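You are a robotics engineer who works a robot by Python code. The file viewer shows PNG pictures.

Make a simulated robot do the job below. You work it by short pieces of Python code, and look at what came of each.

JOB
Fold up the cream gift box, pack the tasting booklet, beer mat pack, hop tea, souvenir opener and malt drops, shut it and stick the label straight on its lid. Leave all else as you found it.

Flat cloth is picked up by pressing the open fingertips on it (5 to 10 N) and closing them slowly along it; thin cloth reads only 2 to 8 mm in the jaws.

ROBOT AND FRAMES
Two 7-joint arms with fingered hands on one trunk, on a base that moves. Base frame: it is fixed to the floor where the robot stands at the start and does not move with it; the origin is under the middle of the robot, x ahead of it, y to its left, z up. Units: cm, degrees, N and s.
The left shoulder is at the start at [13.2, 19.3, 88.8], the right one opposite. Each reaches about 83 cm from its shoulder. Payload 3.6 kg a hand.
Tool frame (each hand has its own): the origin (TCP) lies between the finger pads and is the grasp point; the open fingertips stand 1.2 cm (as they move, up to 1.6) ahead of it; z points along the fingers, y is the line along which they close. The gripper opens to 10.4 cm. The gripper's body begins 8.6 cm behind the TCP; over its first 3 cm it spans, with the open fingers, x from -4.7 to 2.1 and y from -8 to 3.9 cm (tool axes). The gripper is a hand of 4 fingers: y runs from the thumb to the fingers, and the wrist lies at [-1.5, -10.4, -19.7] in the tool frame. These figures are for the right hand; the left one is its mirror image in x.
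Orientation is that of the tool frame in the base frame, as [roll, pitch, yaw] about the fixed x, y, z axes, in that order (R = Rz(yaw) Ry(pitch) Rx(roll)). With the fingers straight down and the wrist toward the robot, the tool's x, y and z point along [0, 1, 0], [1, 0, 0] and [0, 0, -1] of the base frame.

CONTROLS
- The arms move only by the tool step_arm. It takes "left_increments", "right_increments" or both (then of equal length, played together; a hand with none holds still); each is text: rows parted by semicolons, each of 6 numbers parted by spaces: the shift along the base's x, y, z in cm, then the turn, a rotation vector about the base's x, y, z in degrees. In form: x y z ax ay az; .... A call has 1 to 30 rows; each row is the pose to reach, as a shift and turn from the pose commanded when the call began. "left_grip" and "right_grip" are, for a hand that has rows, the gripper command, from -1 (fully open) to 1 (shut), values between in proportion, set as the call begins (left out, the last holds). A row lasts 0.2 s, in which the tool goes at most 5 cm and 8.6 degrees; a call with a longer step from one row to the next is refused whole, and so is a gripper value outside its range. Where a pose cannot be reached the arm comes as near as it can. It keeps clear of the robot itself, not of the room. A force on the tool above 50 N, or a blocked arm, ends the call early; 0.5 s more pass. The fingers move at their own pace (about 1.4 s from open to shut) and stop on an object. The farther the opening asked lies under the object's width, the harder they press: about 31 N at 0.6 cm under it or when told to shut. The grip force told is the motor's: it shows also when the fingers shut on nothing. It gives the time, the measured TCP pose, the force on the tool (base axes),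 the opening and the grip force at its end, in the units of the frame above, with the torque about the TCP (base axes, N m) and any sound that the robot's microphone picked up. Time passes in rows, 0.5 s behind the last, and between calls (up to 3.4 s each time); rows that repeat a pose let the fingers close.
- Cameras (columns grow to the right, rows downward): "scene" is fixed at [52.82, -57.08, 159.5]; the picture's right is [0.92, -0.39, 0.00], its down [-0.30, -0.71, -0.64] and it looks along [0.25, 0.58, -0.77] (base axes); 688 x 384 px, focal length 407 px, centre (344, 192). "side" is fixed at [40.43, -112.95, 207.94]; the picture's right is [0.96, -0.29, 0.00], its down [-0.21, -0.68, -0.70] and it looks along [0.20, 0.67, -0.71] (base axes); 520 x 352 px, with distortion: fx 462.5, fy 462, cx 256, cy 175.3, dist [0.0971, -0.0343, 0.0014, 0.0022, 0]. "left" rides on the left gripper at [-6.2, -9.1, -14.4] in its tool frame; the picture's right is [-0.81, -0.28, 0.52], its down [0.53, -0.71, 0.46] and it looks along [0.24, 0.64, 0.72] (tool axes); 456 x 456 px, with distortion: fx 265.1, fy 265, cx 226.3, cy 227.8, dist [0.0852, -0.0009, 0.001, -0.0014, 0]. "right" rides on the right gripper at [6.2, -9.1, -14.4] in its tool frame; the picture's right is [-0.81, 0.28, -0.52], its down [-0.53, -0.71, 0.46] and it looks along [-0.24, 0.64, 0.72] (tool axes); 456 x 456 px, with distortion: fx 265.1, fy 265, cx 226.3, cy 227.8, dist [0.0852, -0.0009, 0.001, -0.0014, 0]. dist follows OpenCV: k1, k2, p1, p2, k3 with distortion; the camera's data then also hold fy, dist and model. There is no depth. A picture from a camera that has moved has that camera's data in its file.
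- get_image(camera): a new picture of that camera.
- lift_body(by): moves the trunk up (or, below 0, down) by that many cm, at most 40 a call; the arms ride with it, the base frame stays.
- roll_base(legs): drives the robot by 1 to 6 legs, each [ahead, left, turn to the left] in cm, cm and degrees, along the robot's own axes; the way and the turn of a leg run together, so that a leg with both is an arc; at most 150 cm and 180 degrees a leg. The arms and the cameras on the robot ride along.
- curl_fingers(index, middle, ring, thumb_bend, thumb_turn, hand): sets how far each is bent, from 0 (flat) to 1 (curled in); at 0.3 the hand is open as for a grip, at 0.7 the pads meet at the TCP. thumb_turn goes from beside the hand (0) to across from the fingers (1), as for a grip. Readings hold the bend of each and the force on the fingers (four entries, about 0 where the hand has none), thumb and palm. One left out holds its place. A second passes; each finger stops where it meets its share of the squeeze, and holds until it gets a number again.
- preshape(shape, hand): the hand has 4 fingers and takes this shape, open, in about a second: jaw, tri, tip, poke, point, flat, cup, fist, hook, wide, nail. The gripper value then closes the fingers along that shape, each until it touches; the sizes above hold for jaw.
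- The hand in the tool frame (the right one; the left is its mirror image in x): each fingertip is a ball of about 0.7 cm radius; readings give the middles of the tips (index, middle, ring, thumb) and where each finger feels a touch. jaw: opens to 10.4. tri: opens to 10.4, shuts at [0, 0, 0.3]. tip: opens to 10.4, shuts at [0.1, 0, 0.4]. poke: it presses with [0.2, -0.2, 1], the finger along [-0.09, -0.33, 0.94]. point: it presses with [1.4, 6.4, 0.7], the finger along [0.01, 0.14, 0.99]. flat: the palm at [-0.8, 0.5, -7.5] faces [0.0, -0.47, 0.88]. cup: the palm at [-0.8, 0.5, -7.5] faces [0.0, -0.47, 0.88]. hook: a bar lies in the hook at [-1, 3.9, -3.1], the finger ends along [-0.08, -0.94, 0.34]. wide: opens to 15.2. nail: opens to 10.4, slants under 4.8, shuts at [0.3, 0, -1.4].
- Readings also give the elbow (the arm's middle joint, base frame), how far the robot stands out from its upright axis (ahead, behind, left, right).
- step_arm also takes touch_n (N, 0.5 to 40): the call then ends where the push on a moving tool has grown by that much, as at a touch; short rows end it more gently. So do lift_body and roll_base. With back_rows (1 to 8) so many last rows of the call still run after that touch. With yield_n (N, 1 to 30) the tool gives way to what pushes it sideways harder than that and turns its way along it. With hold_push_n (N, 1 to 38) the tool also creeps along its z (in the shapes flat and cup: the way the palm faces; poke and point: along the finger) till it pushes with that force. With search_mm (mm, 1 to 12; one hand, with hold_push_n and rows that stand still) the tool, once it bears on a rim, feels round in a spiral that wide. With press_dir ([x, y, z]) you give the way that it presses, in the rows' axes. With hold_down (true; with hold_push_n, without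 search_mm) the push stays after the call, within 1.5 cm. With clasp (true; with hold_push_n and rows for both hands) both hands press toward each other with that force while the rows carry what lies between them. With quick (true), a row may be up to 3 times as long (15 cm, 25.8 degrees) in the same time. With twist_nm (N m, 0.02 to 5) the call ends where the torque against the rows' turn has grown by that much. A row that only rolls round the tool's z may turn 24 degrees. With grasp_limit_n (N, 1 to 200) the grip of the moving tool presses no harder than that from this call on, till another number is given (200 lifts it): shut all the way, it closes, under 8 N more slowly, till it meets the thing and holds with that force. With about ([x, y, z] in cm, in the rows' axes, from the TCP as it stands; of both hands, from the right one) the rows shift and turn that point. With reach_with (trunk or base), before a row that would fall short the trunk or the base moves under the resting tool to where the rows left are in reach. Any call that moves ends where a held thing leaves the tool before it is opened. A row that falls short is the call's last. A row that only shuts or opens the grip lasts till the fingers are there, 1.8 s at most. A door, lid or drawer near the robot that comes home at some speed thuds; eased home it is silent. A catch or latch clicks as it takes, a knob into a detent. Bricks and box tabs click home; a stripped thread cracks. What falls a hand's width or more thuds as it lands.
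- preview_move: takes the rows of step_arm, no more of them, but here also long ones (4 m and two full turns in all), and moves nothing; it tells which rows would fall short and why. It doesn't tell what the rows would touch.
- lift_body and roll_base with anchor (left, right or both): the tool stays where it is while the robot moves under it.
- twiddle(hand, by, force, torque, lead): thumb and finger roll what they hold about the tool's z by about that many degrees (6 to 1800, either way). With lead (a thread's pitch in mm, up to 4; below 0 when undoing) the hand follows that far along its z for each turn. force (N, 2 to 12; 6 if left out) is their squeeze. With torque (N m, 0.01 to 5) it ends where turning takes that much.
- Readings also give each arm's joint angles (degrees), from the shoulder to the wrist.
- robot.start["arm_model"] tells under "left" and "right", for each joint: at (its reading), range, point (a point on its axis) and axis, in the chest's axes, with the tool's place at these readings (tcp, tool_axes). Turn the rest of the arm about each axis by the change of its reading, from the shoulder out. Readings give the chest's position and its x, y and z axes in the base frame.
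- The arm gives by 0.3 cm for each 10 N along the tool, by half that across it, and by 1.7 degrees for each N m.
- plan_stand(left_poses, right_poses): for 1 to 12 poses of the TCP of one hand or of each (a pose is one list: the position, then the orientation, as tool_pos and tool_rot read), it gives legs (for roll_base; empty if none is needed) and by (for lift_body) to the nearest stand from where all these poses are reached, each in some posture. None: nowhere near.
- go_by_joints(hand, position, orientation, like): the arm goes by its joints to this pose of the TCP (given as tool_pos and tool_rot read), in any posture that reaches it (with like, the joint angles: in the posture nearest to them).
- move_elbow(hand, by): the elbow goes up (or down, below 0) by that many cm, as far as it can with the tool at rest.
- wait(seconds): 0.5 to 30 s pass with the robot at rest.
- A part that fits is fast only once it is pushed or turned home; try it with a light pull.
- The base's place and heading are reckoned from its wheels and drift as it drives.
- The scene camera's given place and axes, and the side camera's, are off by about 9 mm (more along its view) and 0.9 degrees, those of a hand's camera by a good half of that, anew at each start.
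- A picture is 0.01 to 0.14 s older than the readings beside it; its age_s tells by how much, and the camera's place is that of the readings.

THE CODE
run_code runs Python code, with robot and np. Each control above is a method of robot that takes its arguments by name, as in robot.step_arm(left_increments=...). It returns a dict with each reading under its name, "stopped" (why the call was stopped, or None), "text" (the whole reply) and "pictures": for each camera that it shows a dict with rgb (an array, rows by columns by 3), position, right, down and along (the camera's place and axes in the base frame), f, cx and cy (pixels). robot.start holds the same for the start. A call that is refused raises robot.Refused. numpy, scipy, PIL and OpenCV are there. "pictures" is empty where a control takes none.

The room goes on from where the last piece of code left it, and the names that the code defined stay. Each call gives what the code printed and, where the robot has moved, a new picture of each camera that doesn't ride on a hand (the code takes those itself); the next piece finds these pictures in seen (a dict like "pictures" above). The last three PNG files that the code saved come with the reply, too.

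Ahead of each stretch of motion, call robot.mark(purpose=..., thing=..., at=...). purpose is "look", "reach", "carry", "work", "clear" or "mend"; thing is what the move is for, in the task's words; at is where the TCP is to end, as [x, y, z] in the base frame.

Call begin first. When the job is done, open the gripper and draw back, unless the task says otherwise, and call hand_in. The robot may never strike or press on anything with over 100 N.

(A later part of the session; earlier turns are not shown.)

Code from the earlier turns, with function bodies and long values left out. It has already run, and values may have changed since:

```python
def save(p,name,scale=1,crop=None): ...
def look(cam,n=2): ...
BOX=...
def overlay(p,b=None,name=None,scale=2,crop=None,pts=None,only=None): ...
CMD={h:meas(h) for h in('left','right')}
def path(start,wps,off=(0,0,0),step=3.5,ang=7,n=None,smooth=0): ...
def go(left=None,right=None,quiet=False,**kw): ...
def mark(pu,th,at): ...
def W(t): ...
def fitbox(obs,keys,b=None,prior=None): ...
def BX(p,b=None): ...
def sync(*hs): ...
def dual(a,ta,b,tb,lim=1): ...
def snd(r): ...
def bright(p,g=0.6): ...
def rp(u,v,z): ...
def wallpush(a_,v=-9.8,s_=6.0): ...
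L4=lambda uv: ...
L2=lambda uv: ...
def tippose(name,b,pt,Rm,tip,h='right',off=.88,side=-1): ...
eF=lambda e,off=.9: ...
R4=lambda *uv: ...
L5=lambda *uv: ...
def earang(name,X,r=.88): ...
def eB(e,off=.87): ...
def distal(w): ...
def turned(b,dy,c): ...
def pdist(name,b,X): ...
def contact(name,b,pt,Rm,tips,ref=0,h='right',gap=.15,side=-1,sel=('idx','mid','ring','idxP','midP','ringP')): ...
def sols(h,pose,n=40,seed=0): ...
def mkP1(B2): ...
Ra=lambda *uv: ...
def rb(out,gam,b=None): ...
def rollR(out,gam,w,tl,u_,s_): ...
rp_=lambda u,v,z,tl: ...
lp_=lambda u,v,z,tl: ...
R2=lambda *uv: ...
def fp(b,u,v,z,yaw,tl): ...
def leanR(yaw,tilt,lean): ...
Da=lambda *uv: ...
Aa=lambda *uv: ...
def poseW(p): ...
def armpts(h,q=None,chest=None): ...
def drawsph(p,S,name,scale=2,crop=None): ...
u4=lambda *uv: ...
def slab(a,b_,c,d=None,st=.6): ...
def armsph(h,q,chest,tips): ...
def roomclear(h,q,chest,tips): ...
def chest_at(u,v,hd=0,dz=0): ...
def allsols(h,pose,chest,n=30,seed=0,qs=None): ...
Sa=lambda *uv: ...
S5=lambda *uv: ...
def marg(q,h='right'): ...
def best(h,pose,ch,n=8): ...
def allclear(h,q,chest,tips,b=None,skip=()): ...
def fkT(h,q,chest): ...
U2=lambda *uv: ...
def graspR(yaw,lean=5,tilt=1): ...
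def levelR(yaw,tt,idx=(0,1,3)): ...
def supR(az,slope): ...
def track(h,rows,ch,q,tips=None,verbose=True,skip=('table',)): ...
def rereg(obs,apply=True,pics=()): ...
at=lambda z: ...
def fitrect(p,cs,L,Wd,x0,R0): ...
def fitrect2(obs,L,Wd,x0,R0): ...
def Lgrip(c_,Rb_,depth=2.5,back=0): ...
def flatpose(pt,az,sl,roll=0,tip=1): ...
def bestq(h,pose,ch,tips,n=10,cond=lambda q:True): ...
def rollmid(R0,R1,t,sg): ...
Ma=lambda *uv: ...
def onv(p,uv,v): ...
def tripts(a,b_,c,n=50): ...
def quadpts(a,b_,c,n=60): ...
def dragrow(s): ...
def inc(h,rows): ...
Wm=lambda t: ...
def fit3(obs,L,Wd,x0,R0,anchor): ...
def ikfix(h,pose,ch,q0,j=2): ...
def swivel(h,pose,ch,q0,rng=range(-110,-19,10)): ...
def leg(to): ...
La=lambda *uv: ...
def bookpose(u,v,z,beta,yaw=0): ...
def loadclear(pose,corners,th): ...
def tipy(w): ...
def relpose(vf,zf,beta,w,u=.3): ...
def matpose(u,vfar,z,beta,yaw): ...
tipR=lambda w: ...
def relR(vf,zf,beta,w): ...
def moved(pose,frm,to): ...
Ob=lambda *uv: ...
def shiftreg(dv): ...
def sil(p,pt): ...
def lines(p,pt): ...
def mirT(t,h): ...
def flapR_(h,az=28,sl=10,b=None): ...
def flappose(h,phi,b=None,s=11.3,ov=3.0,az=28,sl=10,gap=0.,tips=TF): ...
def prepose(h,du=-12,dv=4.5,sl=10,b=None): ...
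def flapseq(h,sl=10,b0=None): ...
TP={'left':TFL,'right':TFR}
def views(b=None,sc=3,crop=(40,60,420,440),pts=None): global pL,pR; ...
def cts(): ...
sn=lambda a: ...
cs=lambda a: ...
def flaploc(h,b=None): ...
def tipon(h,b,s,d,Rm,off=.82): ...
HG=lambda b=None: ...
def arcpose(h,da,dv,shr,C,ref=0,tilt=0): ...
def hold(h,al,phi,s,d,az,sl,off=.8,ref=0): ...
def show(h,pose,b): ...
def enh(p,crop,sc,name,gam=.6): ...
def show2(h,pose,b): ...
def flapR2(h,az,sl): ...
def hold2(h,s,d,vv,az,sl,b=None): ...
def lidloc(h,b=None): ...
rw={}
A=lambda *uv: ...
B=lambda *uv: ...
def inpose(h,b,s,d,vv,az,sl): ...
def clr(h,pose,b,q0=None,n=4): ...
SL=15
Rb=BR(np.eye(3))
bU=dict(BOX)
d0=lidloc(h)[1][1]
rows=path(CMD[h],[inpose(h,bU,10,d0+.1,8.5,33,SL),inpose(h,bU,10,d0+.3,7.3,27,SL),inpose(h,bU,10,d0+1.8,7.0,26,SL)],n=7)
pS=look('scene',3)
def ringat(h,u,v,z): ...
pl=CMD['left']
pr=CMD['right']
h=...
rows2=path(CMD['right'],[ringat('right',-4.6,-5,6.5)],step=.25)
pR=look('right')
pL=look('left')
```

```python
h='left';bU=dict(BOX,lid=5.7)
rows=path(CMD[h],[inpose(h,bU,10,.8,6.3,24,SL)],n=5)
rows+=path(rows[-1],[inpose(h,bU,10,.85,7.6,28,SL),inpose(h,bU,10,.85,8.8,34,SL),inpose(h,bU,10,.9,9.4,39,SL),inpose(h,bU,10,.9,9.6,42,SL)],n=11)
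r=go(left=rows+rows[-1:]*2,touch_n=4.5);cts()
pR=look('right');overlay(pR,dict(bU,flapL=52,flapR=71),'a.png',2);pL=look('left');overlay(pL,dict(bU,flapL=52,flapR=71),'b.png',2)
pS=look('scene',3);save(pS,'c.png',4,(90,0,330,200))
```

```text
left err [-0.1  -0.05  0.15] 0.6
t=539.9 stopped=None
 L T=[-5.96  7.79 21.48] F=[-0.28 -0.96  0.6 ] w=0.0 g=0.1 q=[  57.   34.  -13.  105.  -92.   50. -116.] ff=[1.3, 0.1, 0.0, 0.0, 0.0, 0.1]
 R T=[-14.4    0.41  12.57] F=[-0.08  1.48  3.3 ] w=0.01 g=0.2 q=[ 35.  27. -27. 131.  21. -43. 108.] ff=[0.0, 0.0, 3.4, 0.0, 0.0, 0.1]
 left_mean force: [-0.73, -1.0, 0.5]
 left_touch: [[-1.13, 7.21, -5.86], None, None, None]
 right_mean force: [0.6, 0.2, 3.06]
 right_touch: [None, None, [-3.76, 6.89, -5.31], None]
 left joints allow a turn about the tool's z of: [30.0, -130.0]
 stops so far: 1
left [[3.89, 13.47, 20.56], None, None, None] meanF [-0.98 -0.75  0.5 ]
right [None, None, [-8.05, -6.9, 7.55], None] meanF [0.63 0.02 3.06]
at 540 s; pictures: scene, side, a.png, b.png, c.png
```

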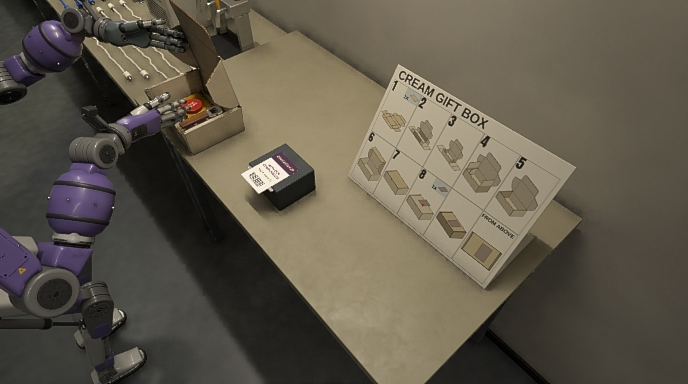

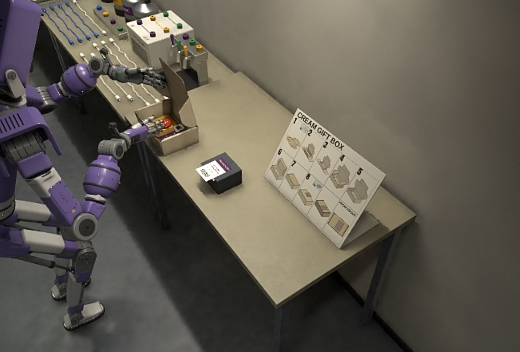

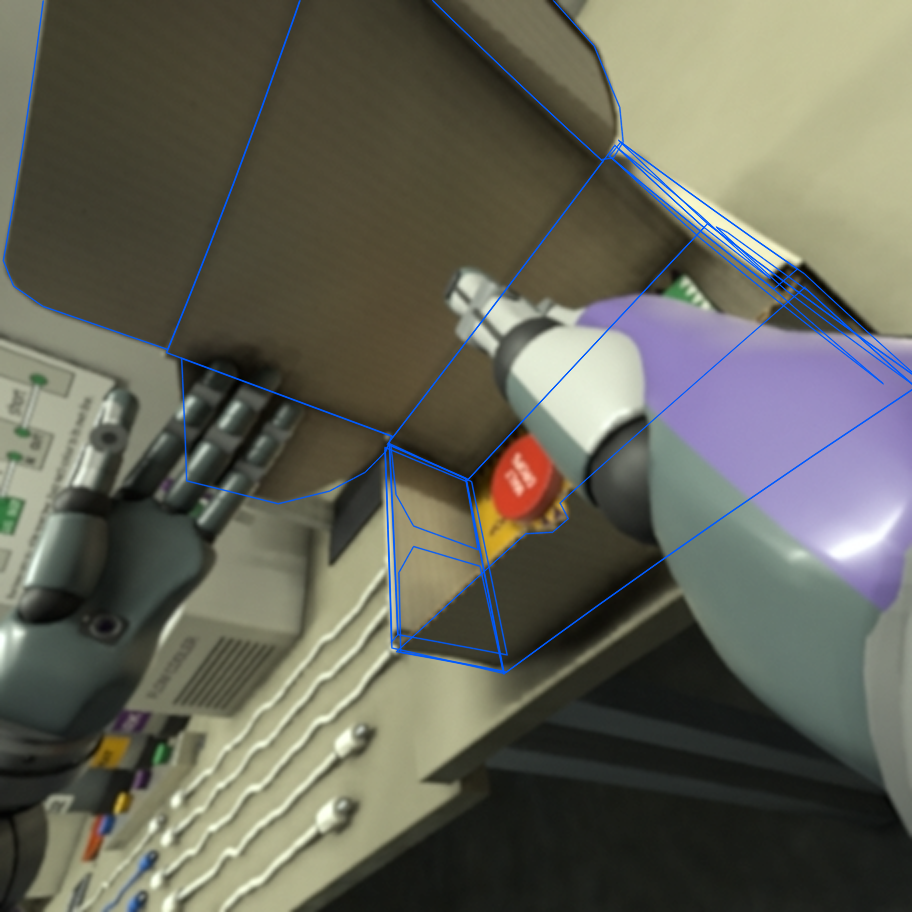

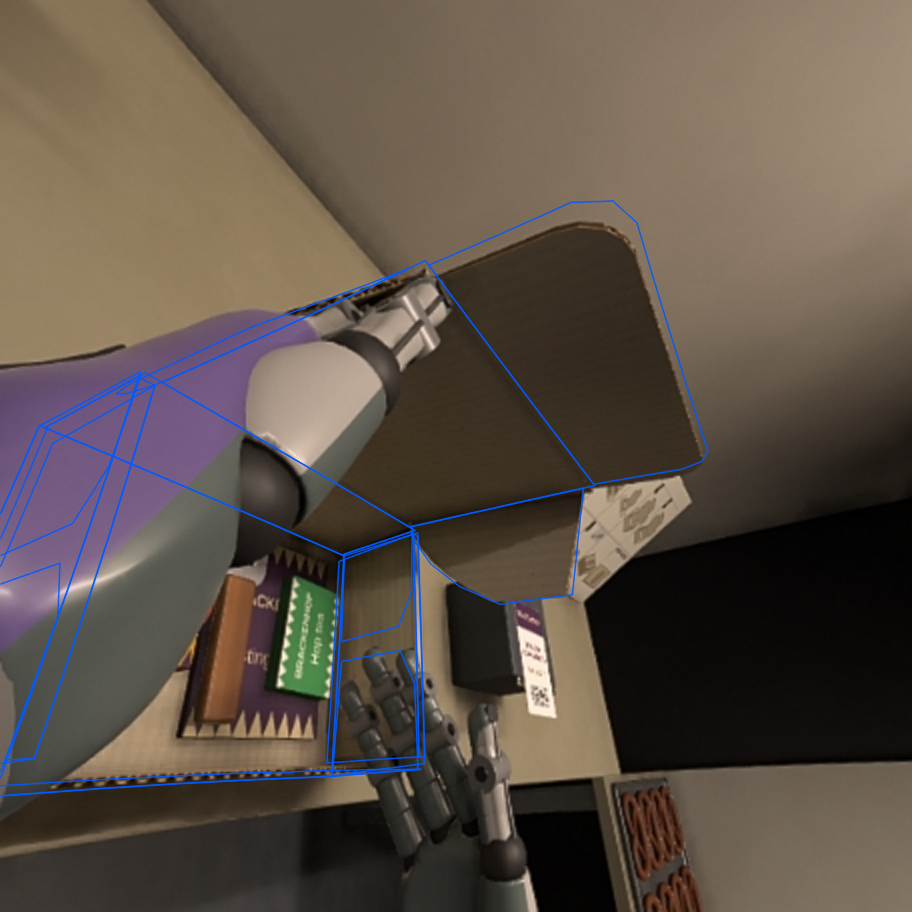

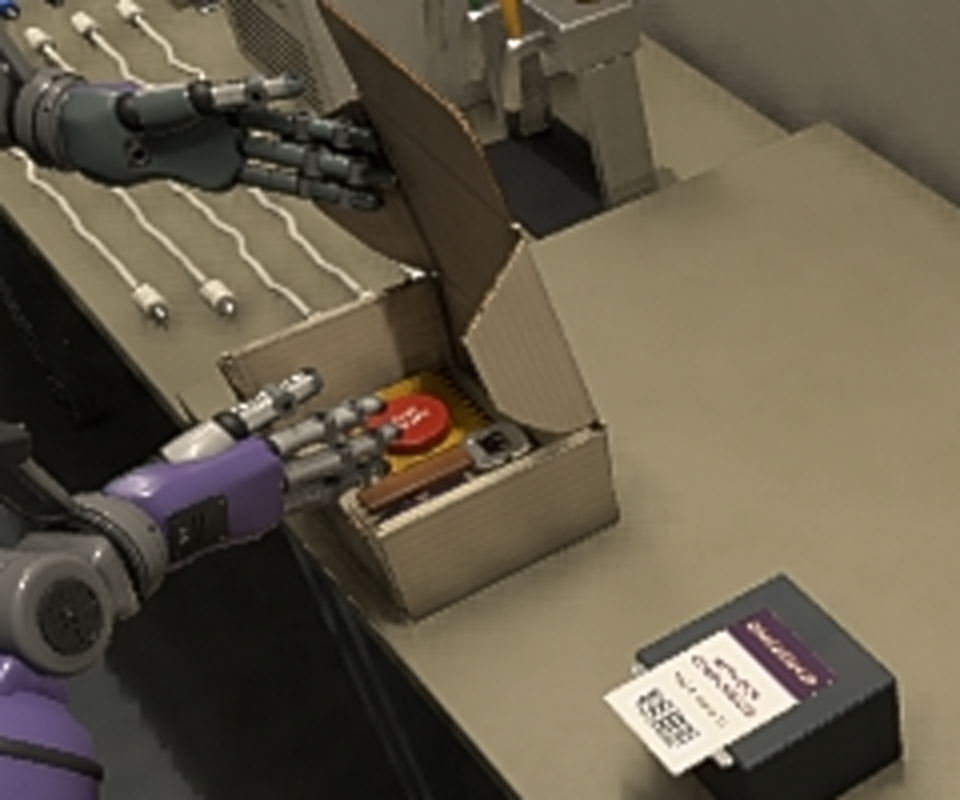

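```python
BOX.update(lid=10.3,flapL=70,flapR=71);sync('right')
pl=CMD['left'];pr=CMD['right']
IX=(13,-1.45)
wl=[inpose('left',bU,10,1.6,8.6,35,SL),inpose('left',BOX,9.6,5.5,10.2,30,SL+2),inpose('left',BOX,9.6,8.6,12.6,26,20),hold2('left',12.4,7.6,15.6,24,26),hold2('left',12.8,4,15.5,24,32),hold2('left',*IX,13.5,23,42),hold2('left',*IX,12.5,23,42)]
wr=[(pr[0]+[0,-1,3.0],pr[1]),hold2('right',11.8,9.5,13.5,24,22),hold2('right',12.4,7.2,15.6,24,26),hold2('right',12.8,4,15.5,24,32),hold2('right',*IX,13.5,23,42),hold2('right',*IX,12.5,23,42)]
rw['left']=path(pl,wl,step=1.8,smooth=1,n=16);rw['right']=path(pr,wr,step=1.8,smooth=1,n=16)
for h in rw:
    q=None
    for x in rw[h]:q=clr(h,x,BOX,q,3)
```

```text
l [-6.3  6.5 21.2] [  55.   35.  -15.  112. -103.   46. -106.]  [(-0.8, 'flapL', 'midP'), (-0.1, 'lid', 'idx'), (2.2, 'tuck', 'idx')]
l [-7.2  5.9 21. ] [  53.   35.  -16.  117. -111.   45.  -97.]  [(-0.1, 'flapL', 'midP'), (1.0, 'lid', 'idx'), (2.7, 'tuck', 'idx')]
l [-8.6  6.  20.7] [  50.   36.  -15.  121. -116.   45.  -92.]  [(0.6, 'flapL', 'midP'), (2.5, 'lid', 'idx'), (3.8, 'tuck', 'idx')]
l [-10.    6.4  20.4] [  46.   37.  -13.  125. -120.   46.  -88.]  [(1.1, 'flapL', 'idx'), (4.2, 'lid', 'idx'), (5.2, 'tuck', 'idx')]
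l [-11.4   7.1  20.2] [  43.   38.  -11.  129. -124.   48.  -84.]  [(1.0, 'flapL', 'idx'), (5.7, 'lid', 'idx'), (5.7, 's1L', 'ring')]
l [-12.3   8.   20.2] [  41.   39.   -9.  133. -126.   51.  -80.]  [(0.6, 'flapL', 'idx'), (5.7, 'outL', 'ring'), (5.7, 's1L', 'ring')]
l [-12.4   9.2  20.6] [  41.   40.   -7.  134. -125.   54.  -77.]  [(0.8, 'flapL', 'idx'), (6.0, 'outL', 'ring'), (6.0, 's1L', 'ring')]
l [-11.8  10.2  21.2] [  44.   42.   -6.  133. -122.   58.  -74.]  [(1.3, 'flapL', 'idx'), (6.7, 'outL', 'ring'), (6.7, 's1L', 'ring')]
l [-10.7  10.6  21.9] [  48.   42.   -7.  130. -120.   61.  -73.]  [(1.4, 'flapL', 'mid'), (7.2, 'lid', 'idx'), (7.2, 'outL', 'ring')]
l [-9.3 10.6 22.6] [  53.   42.   -9.  127. -119.   63.  -72.]  [(1.5, 'flapL', 'mid'), (6.2, 'lid', 'idx'), (6.9, 'tuck', 'idx')]
l [-7.9 10.3 23.2] [  58.   41.  -11.  124. -118.   66.  -71.]  [(1.4, 'flapL', 'ring'), (5.2, 'lid', 'idx'), (5.9, 'tuck', 'idx')]
l [-6.6  9.9 23.8] [  63.   40.  -14.  121. -117.   69.  -69.]  [(1.2, 'flapL', 'ring'), (4.2, 'lid', 'idx'), (5.0, 'tuck', 'idx')]
l [-5.2  9.4 24.3] [  68.   38.  -16.  117. -117.   71.  -68.]  [(1.1, 'flapL', 'ring'), (3.2, 'lid', 'idx'), (4.1, 'tuck', 'idx')]
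l [-3.8  8.9 24.8] [  72.   36.  -18.  113. -117.   74.  -67.]  [(1.1, 'flapL', 'ring'), (2.5, 'lid', 'idx'), (3.5, 'tuck', 'idx')]
l [-2.7  8.2 25.3] [  76.   35.  -20.  110. -117.   76.  -66.]  [(0.8, 'flapL', 'ring'), (1.8, 'lid', 'mid'), (2.8, 'tuck', 'idx')]
l [-2.   7.2 25.5] [  78.   33.  -21.  108. -118.   77.  -66.]  [(0.1, 'flapL', 'ring'), (0.8, 'lid', 'mid'), (1.9, 'tuck', 'idx')]
r [-14.4  -0.2  14.1] [ 36.  28. -25. 134.  22. -45. 109.]  [(1.2, 'front', 'ringP'), (3.7, 's1R', 'ringP'), (3.7, 's2R', 'ringP')]
r [-14.4  -1.   15.5] [ 37.  30. -24. 135.  25. -47. 110.]  [(2.5, 'front', 'ring'), (3.8, 's1R', 'ringP'), (3.8, 's2R', 'ringP')]
r [-14.4  -2.3  16.5] [ 38.  32. -22. 136.  28. -49. 111.]  [(3.4, 'front', 'ring'), (3.9, 's1R', 'ringP'), (3.9, 's2R', 'ringP')]
r [-14.3  -3.8  17.4] [ 39.  35. -20. 137.  33. -49. 111.]  [(3.7, 's1R', 'ring'), (3.7, 's2R', 'ring'), (4.2, 'front', 'ring')]
r [-14.3  -5.2  18.2] [ 40.  39. -17. 137.  38. -49. 112.]  [(3.5, 'flapR', 'idx'), (3.9, 's1R', 'ring'), (3.9, 's2R', 'ring')]
r [-14.3  -6.7  19.1] [ 40.  42. -15. 137.  42. -49. 112.]  [(2.6, 'flapR', 'idx'), (4.6, 'outR', 'ring'), (4.6, 's1R', 'ring')]
r [-14.   -8.1  19.9] [ 41.  45. -13. 137.  47. -49. 112.]  [(2.0, 'flapR', 'idx'), (5.4, 'outR', 'ring'), (5.4, 's1R', 'ring')]
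r [-13.2  -9.3  20.7] [ 44.  47. -12. 135.  52. -51. 112.]  [(1.5, 'flapR', 'idx'), (6.2, 'outR', 'ring'), (6.2, 's1R', 'ring')]
r [-12.  -10.1  21.4] [ 48.  48. -12. 132.  56. -52. 112.]  [(1.4, 'flapR', 'mid'), (7.0, 'outR', 'ring'), (7.0, 's1R', 'ring')]
r [-10.6 -10.4  22.2] [ 53.  48. -14. 129.  60. -56. 113.]  [(1.4, 'flapR', 'mid'), (6.8, 'lid', 'idx'), (7.4, 'tuck', 'idx')]
r [ -9.1 -10.3  22.9] [ 59.  47. -16. 126.  62. -59. 113.]  [(1.5, 'flapR', 'ring'), (5.7, 'lid', 'idx'), (6.4, 'tuck', 'idx')]
r [ -7.5 -10.1  23.6] [ 64.  45. -18. 122.  63. -63. 114.]  [(1.3, 'flapR', 'ring'), (4.5, 'lid', 'idx'), (5.3, 'tuck', 'idx')]
r [-6.  -9.6 24.2] [ 69.  43. -21. 118.  64. -66. 115.]  [(1.2, 'flapR', 'ring'), (3.4, 'lid', 'idx'), (4.4, 'tuck', 'idx')]
r [-4.5 -9.1 24.8] [ 74.  41. -23. 114.  64. -69. 116.]  [(1.2, 'flapR', 'ring'), (2.6, 'lid', 'idx'), (3.6, 'tuck', 'idx')]
r [-3.2 -8.5 25.2] [ 78.  38. -25. 110.  65. -72. 116.]  [(0.9, 'flapR', 'ring'), (1.7, 'lid', 'mid'), (3.0, 'tuck', 'idx')]
r [-2.3 -7.4 25.6] [ 80.  36. -27. 108.  64. -73. 117.]  [(0.1, 'flapR', 'ring'), (0.7, 'lid', 'mid'), (2.0, 'tuck', 'idx')]
at 540 s; pictures: none, as the robot has not moved
```

```python
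mark('reach','lid of the cream gift box',hold2('right',*IX,11,23,42)[0])
wl[2]=inpose('left',BOX,9.6,9.3,12.4,26,20);wl[3]=hold2('left',12.4,8.3,15.7,24,26)
rw['left']=path(pl,wl,step=1.8,smooth=1,n=16)
for h in rw:rw[h]=rw[h]+[hold2(h,*IX,v,23,42) for v in(11.9,11.4,11.0,10.6,10.35,10.35,10.35)]
r=go(**rw);cts()
BOX.update(flapL=92,flapR=92)
views()
for h in rw:print(lidloc(h))
```

```text
left err [0.14 0.38 0.04] 1.6
   right err [ 0.07 -0.47 -0.08] 1.5
t=545.0 stopped=None
 L T=[-1.91  5.41 25.59] F=[-0.3   8.85  0.  ] w=0.0 g=0.1 q=[  80.   31.  -24.  108. -121.   78.  -62.] ff=[0.1, 5.1, 3.0, 0.0, 0.0, 0.1]
 R T=[-2.15 -5.77 25.48] F=[-0.02 -7.82 -1.3 ] w=9.63 g=0.0 q=[ 81.  33. -28. 108.  59. -75. 120.] ff=[0.1, 6.1, 2.9, 0.1, 0.1, 0.0]
 left_mean force: [-1.77, 7.1, -0.4]
 left_touch: [None, [1.24, 10.76, -2.2], [3.17, 9.71, -1.96], None]
 right_mean force: [2.27, -7.52, -0.51]
 right_touch: [None, [-1.22, 10.46, -2.12], [-3.32, 9.63, -1.92], None]
 left joints allow a turn about the tool's z of: [70.0, -350.0]
 right joints allow a turn about the tool's z of: [120.0, -70.0]
 stops so far: 1
left [None, [6.7, 11.07, 18.21], [4.72, 10.51, 17.42], None] meanF [ 0.32  7.31 -0.4 ]
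right [None, [6.65, -10.93, 18.33], [4.7, -10.46, 17.27], None] meanF [ 0.04 -7.86 -0.51]
[[13.04 -1.4  10.91]
 [10.73 -0.46 11.46]
 [10.07  2.06 10.97]
 [18.28 -0.9  11.9 ]]
[[12.98 -1.39 10.95]
 [10.63 -0.47 11.03]
 [10.1   2.11 10.92]
 [18.16 -0.89 11.95]]
at 545 s; pictures: scene, side, a.png, b.png
```

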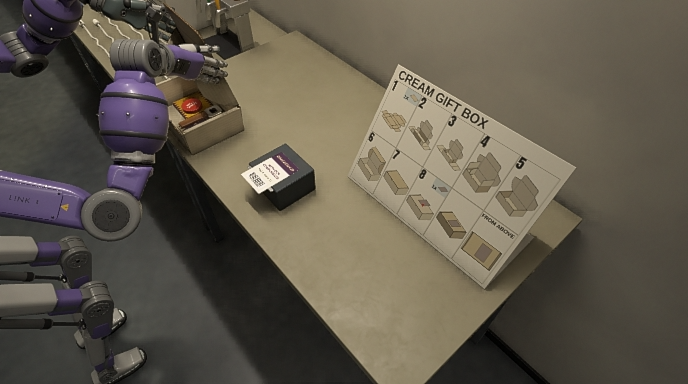

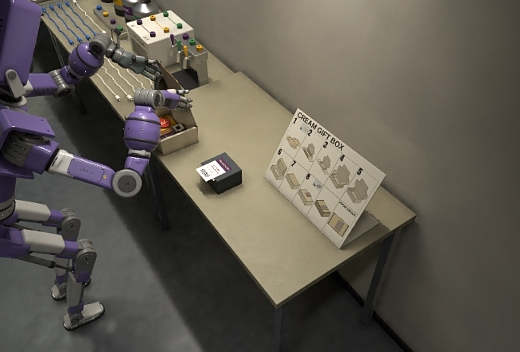

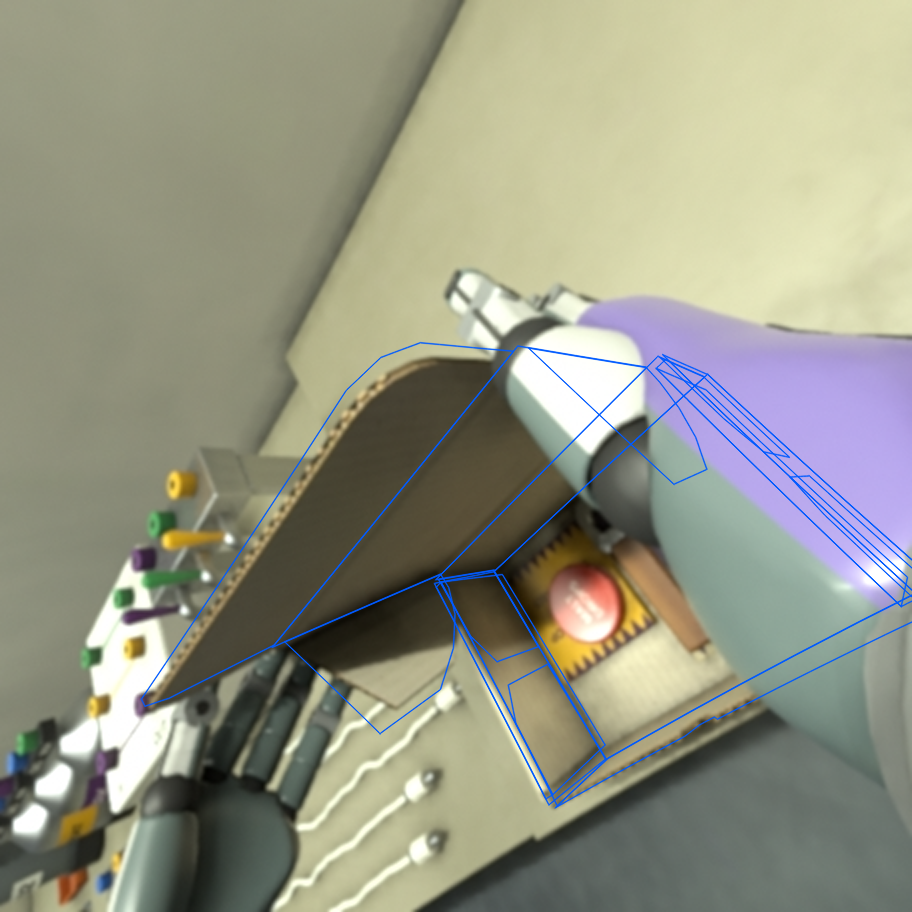

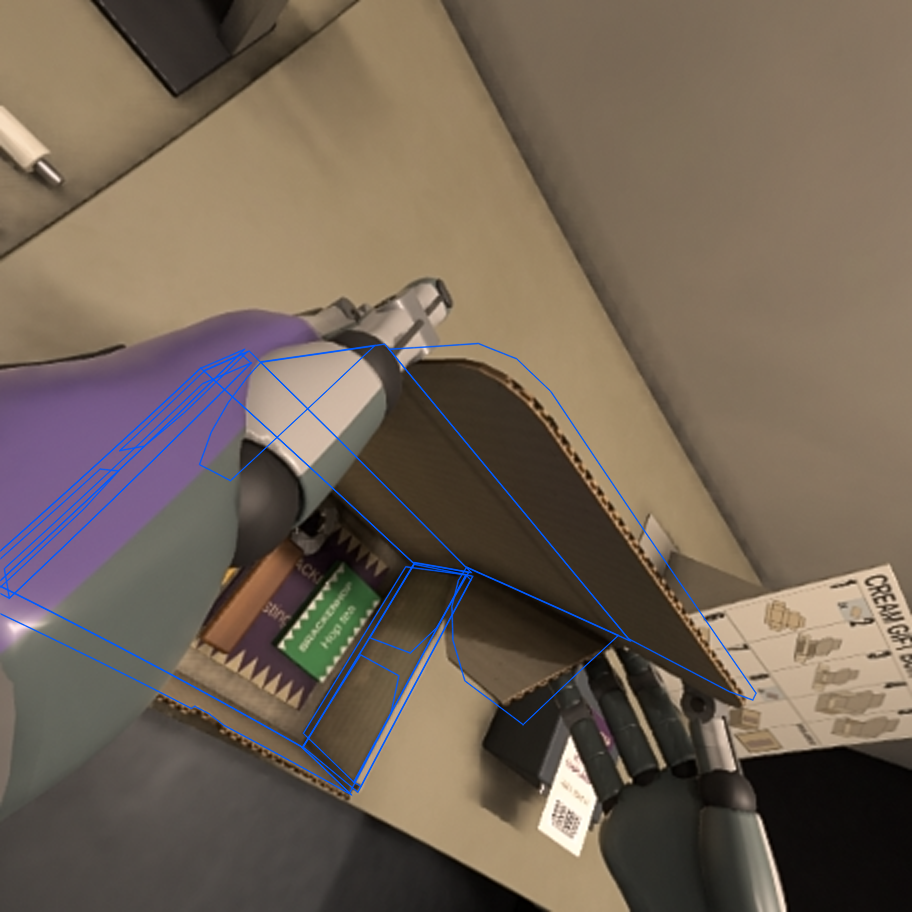

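```python
C7={h:CMD[h] for h in('left','right')}
mark('work','lid of the cream gift box',arcpose('right',42,0,0,C7,ref=1,tilt=42)[0])
for h in('left','right'):
    rows=[arcpose(h,da,-.05,0,C7,ref=1,tilt=da) for da in np.r_[1.5,np.arange(4,42.1,2.7)]]
    rw[h]=rows+rows[-1:]*2
    clr(h,rows[-1],dict(BOX,lid=BOX['lid']+42),None,5)
r=go(**rw,touch_n=4.5);cts()
b_=dict(BOX,lid=BOX['lid']+41,flapL=103,flapR=103)
views(b_)
pS=look('scene',3);save(pS,'c.png',4,(90,0,330,200))
```

```text
l [-12.    5.4  15.8] [  33.   37.  -21.  126. -150.   20.  -83.]  [(-0.6, 'flapL', 'ring'), (-0.5, 'lid', 'mid'), (0.0, 'tuck', 'idx'), (3.7, 's1L', 'ringP'), (3.7, 's2L', 'ringP')]
r [-12.2  -5.1  15.9] [ 35.  38. -23. 126.  24. -19. 104.]  [(-0.6, 'flapR', 'mid'), (-0.6, 'lid', 'mid'), (0.1, 'tuck', 'idx'), (3.9, 'outR', 'ringP'), (3.9, 's1R', 'ringP')]
   left err [0.17 0.29 0.07] 1.5
   right err [ 0.09 -0.4   0.1 ] 1.3
t=551.6 stopped=None
 L T=[-11.8    5.64  15.86] F=[0.85 8.51 1.3 ] w=0.0 g=0.2 q=[  32.   34.  -18.  127. -147.   22.  -88.] ff=[0.0, 4.7, 5.0, 0.0, 0.0, 0.0]
 R T=[-12.09  -5.47  15.98] F=[-0.63 -7.74  1.  ] w=9.63 g=0.0 q=[ 34.  37. -22. 127.  24. -21. 103.] ff=[0.0, 4.6, 4.7, 0.0, 0.1, 0.0]
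 left_mean force: [-1.77, 8.28, 1.26]
 left_touch: [None, [1.24, 9.68, -2.29], [3.11, 9.69, -1.87], None]
 right_mean force: [1.16, -8.33, 0.65]
 right_touch: [None, [-1.25, 9.68, -2.54], [-3.1, 9.81, -2.02], None]
 left joints allow a turn about the tool's z of: [130.0, -360.0]
 right joints allow a turn about the tool's z of: [180.0, -360.0]
 stops so far: 1
left [None, [-0.88, 10.79, 14.54], [-0.76, 10.41, 12.67], None] meanF [0.66 8.44 1.26]
right [None, [-0.92, -11.05, 14.67], [-0.64, -10.59, 12.82], None] meanF [-1.26 -8.32  0.65]
at 552 s; pictures: scene, side, a.png, b.png, c.png
```

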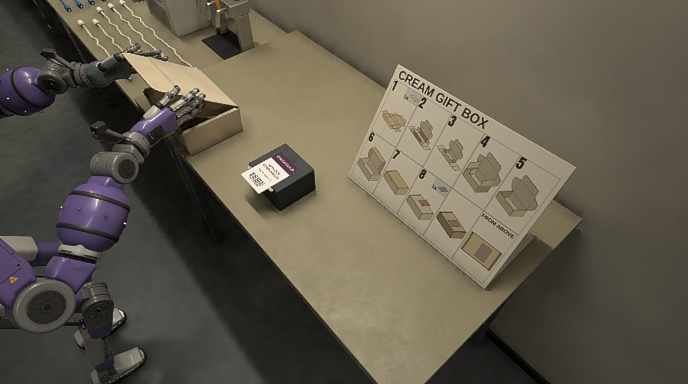

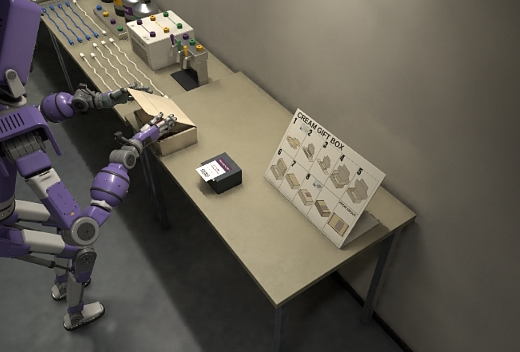

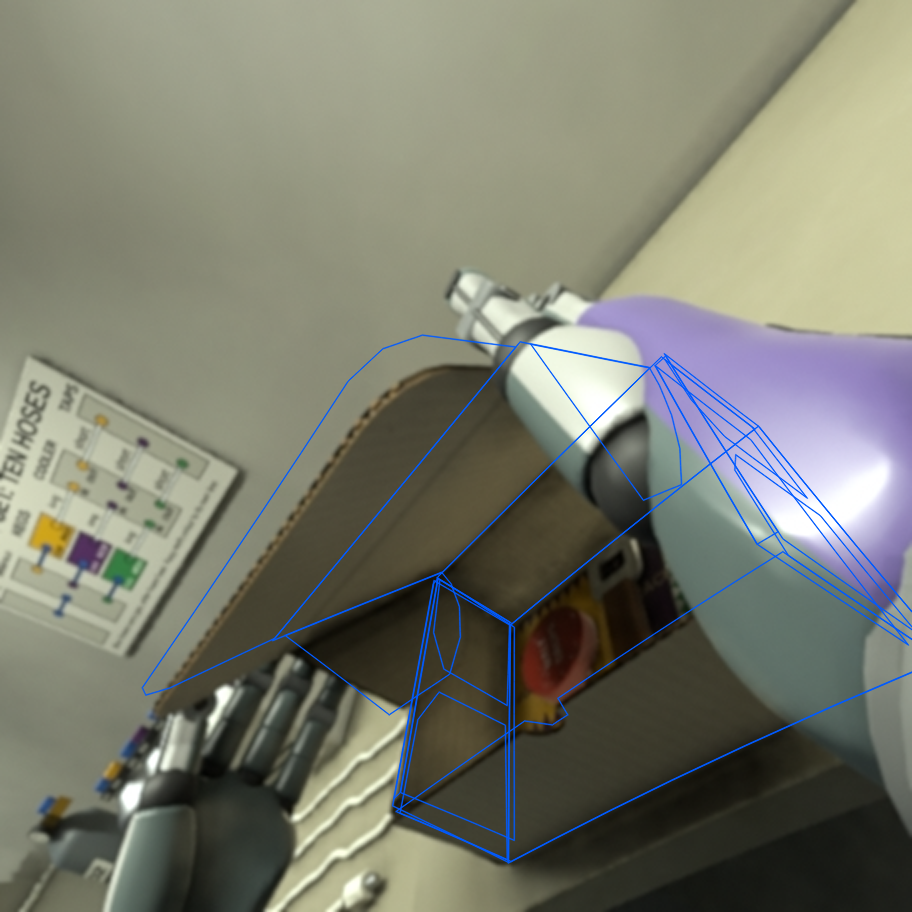

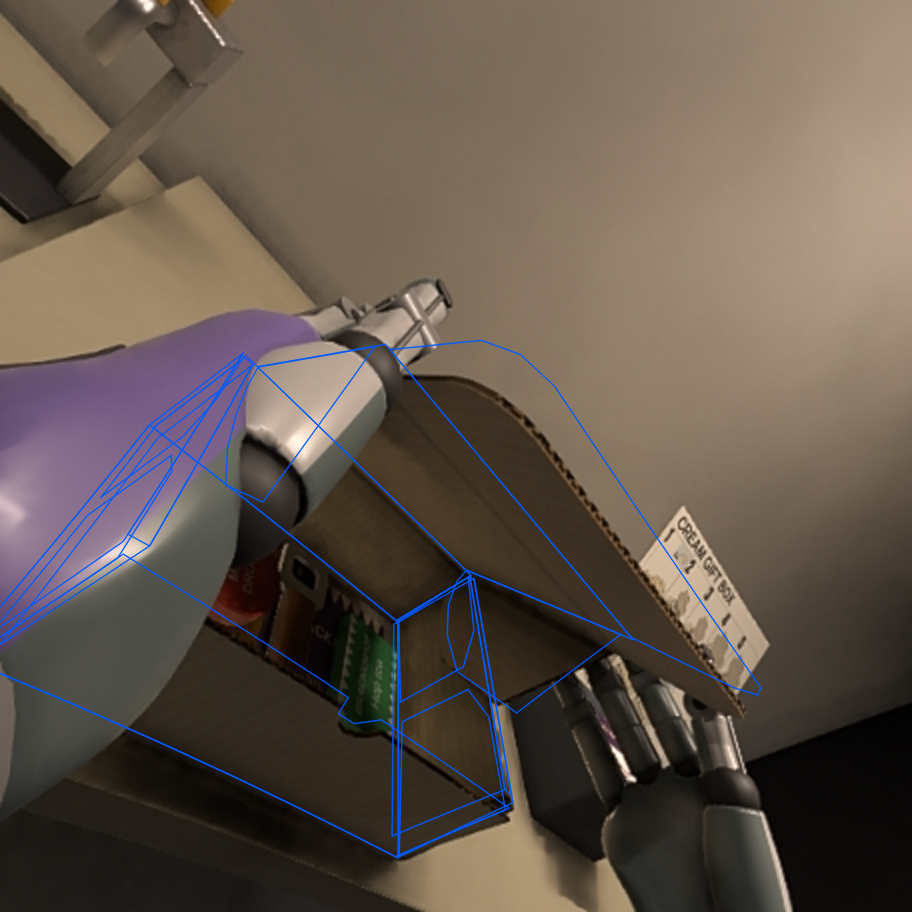

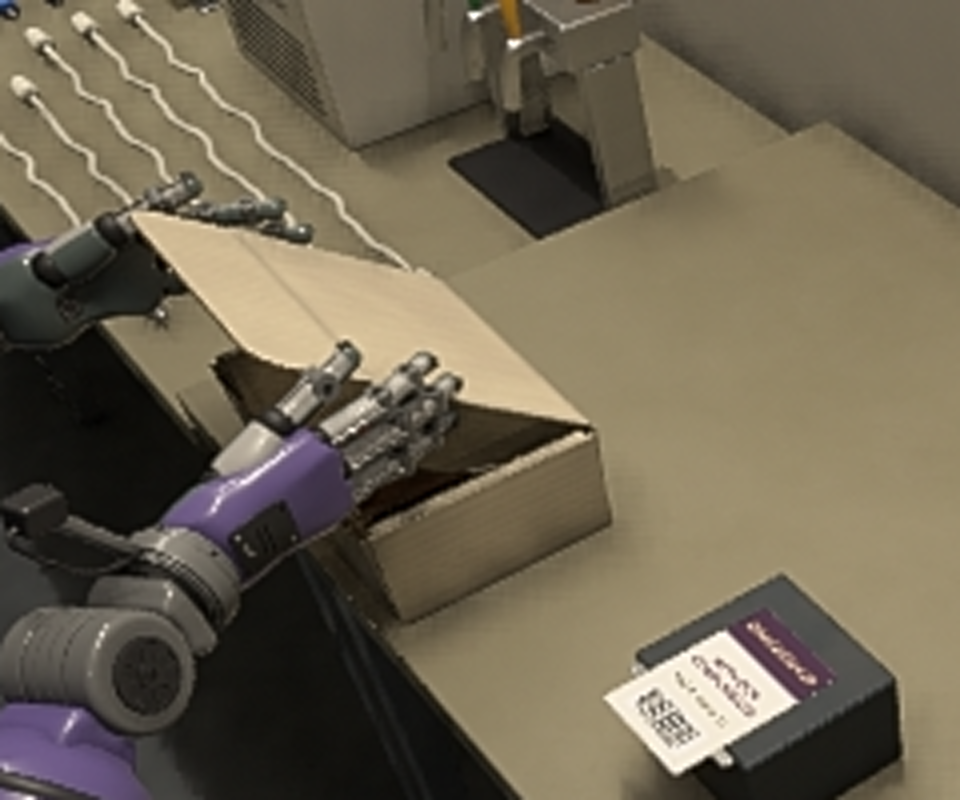

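```python
mark('clear','lid of the cream gift box',CMD['right'][0]+Rb@[0,-3.5,0])
for h,g in(('left',1),('right',-1)):
    p=CMD[h];rw[h]=[(p[0]+Rb@[du,g*dv,0],p[1]) for du,dv in((0,.3),(0,.6),(0,.9),(0,1.2),(0,1.5),(0,1.9),(0,2.5),(-.3,3.3),(-.6,4.0),(-.6,4.0))]
r=go(**rw);cts()
pR=look('right',3);pL=look('left',3);pS=look('scene',3)
save(pR,'a.png',2);save(pL,'b.png',2);save(pS,'c.png',4,(90,0,330,200))
```

```text
left err [ 0.02 -0.16  0.06] 0.5
   right err [-0.03 -0.08  0.05] 0.4
t=554.0 stopped=None
 L T=[-12.45   9.21  15.85] F=[-0.37  0.53  0.2 ] w=0.0 g=0.1 q=[  30.   45.  -17.  126. -139.   14.  -87.]
 R T=[-12.92  -9.13  15.93] F=[-0.01  0.32 -0.6 ] w=9.63 g=0.0 q=[ 31.  46. -20. 126.  31. -13. 104.] ff=[0.1, 0.1, 0.0, 0.0, 0.1, 0.0]
 left joints allow a turn about the tool's z of: [130.0, -360.0]
 right joints allow a turn about the tool's z of: [180.0, -360.0]
 stops so far: 1
left [] meanF [-0.37  0.53  0.2 ]
right [] meanF [-0.01  0.32 -0.6 ]
at 554 s; pictures: scene, side, a.png, b.png, c.png
```

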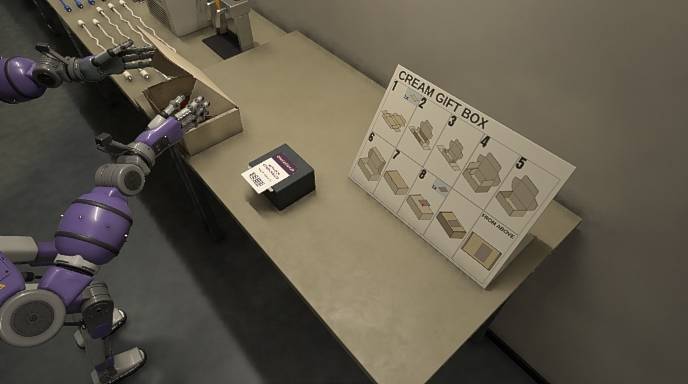

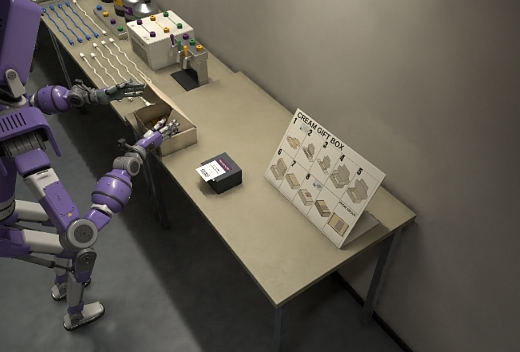

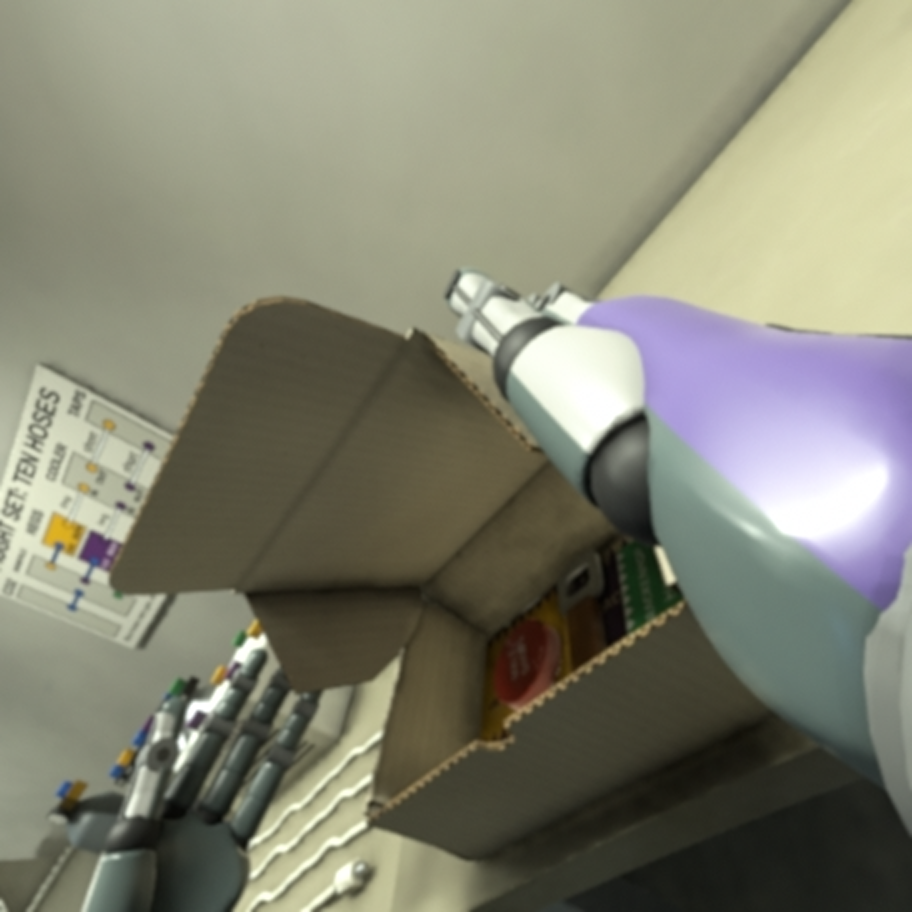

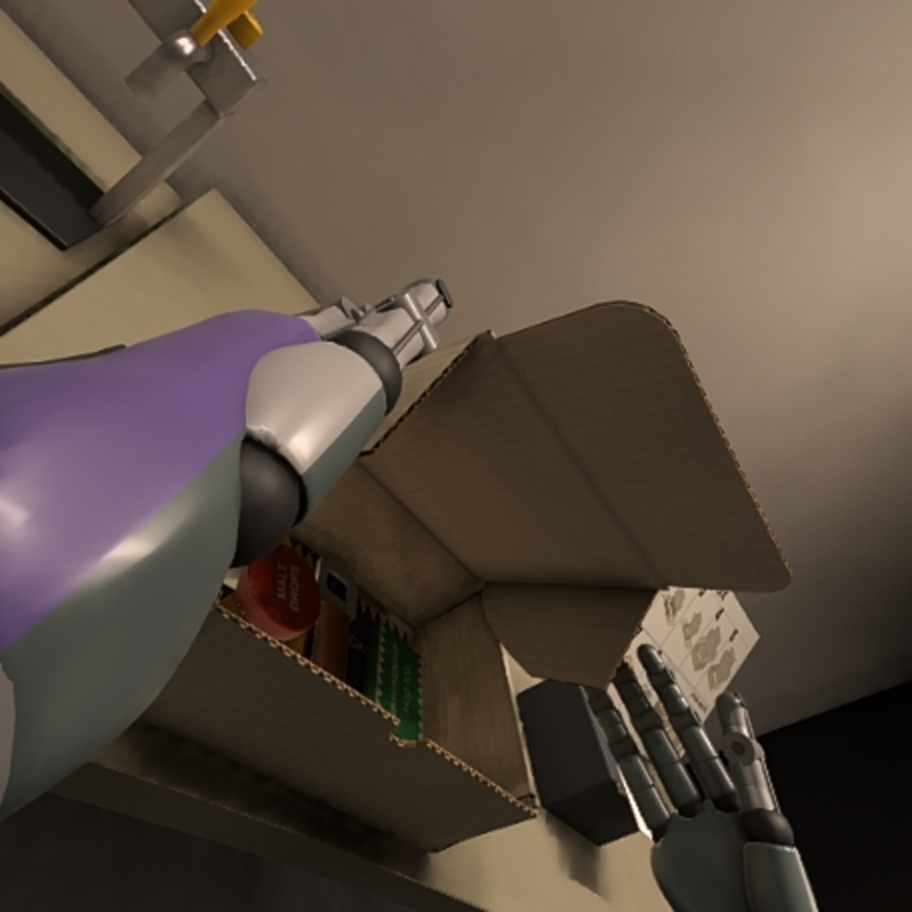

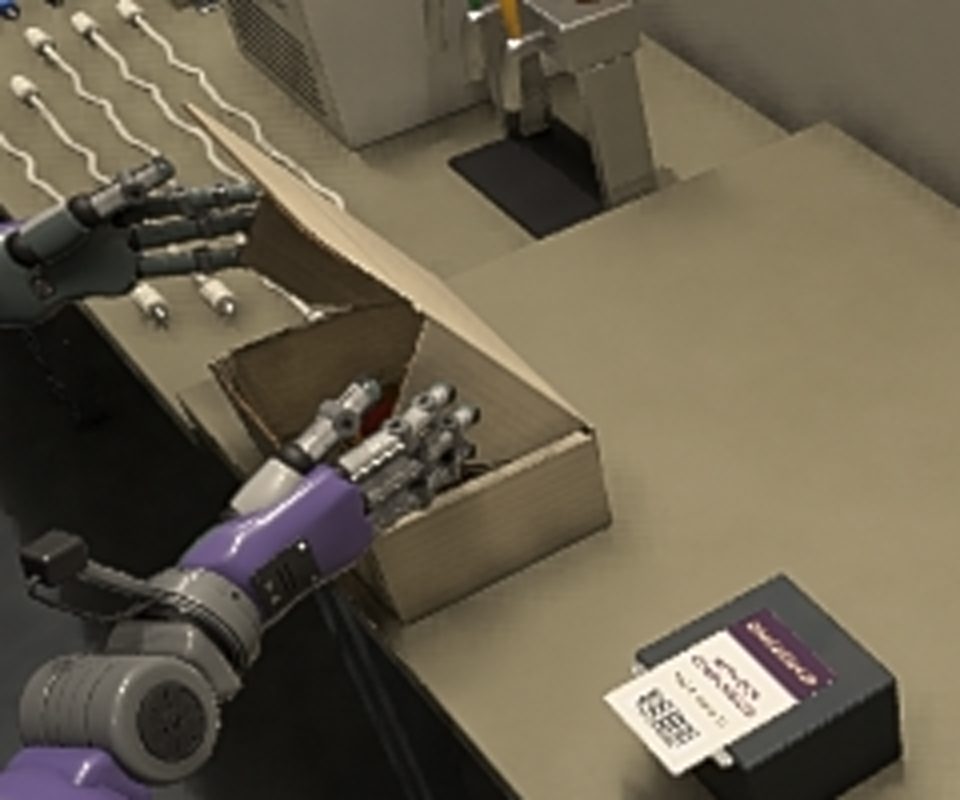

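```python
PR8,PL8=pR,pL
obs=[(pR,'lid',(31.2,10.95),U2(240,591)),(pR,'lid',(31.2,-10.95),U2(413,330)),(pR,'lid',(15.8,10.95),U2(424,589)),(pR,'flapL',(28.05,17.9),U2(291,691)),(pR,'flapL',(22.6,17.9),U2(371,681)),(pR,'flapR',(28.05,-17.9),U2(532,449)),(pR,'front',(-15.75,11.8),U2(368,819)),(pR,'base',(-8.13,12.05),U2(472,860)),(pR,'tuck',((38.5,-8.9),(38.5,8.9)),U2(172,440)),(pR,'tuck',((31.2,-10.7),(36.8,-10.7)),U2(320,305)),(pR,'tuck',((31.2,10.7),(36.8,10.7)),U2(150,592)),(pR,'front',(-15.75,-1.1),U2(506,724)),
(pL,'lid',(31.2,-10.95),U2(667,587)),(pL,'lid',(31.2,10.95),U2(491,332)),(pL,'lid',(15.8,-10.95),U2(482,583)),(pL,'flapR',(28.05,-17.9),U2(605,688)),(pL,'flapR',(22.6,-17.9),U2(530,676)),(pL,'flapL',(28.05,17.9),U2(370,452)),(pL,'front',(-15.75,-11.8),U2(535,814)),(pL,'base',(-8.13,-12.05),U2(430,851)),(pL,'tuck',((38.5,-8.9),(38.5,8.9)),U2(733,450)),(pL,'tuck',((31.2,10.7),(36.8,10.7)),U2(580,309)),(pL,'tuck',((31.2,-10.7),(36.8,-10.7)),U2(750,590)),(pL,'front',(-15.75,1.1),U2(398,720))]
b8=fitbox(obs,['u','v','yaw','z','front','back','lid','tuck','flapL','flapR'],dict(BOX,lid=35,flapL=92,flapR=92),prior={'back':(91,.7)})
print(180-b8['back']-b8['lid'])
overlay(pR,b8,'a.png',2);overlay(pL,b8,'b.png',2)
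```

```text
{'u': -2.7, 'v': -0.2, 'yaw': -1.9, 'z': -0.1, 'front': 85.7, 'back': 90.9, 'lid': 31.7, 'tuck': 3.2, 'flapL': 86.9, 'flapR': 88.1} res [-1.9 -0.3  1.5  0.   0.6 -1.4  3.5  2.   1.8  0.7  0.4  2.4  0.6  0.9  2.   0.2 -1.   1.  -1.6  1.   1.2  1.5 -0.2 -0.2 -2.2  0.9 -0.6  0.8  0.2  0.7 -0.
  1.2 -2.5  0.4 -0.9  0.4 -0.4  1.1 -3.1  0.5  0.2 -1.3 -0.2]
57.44377567934073
at 554 s; pictures: a.png, b.png
```

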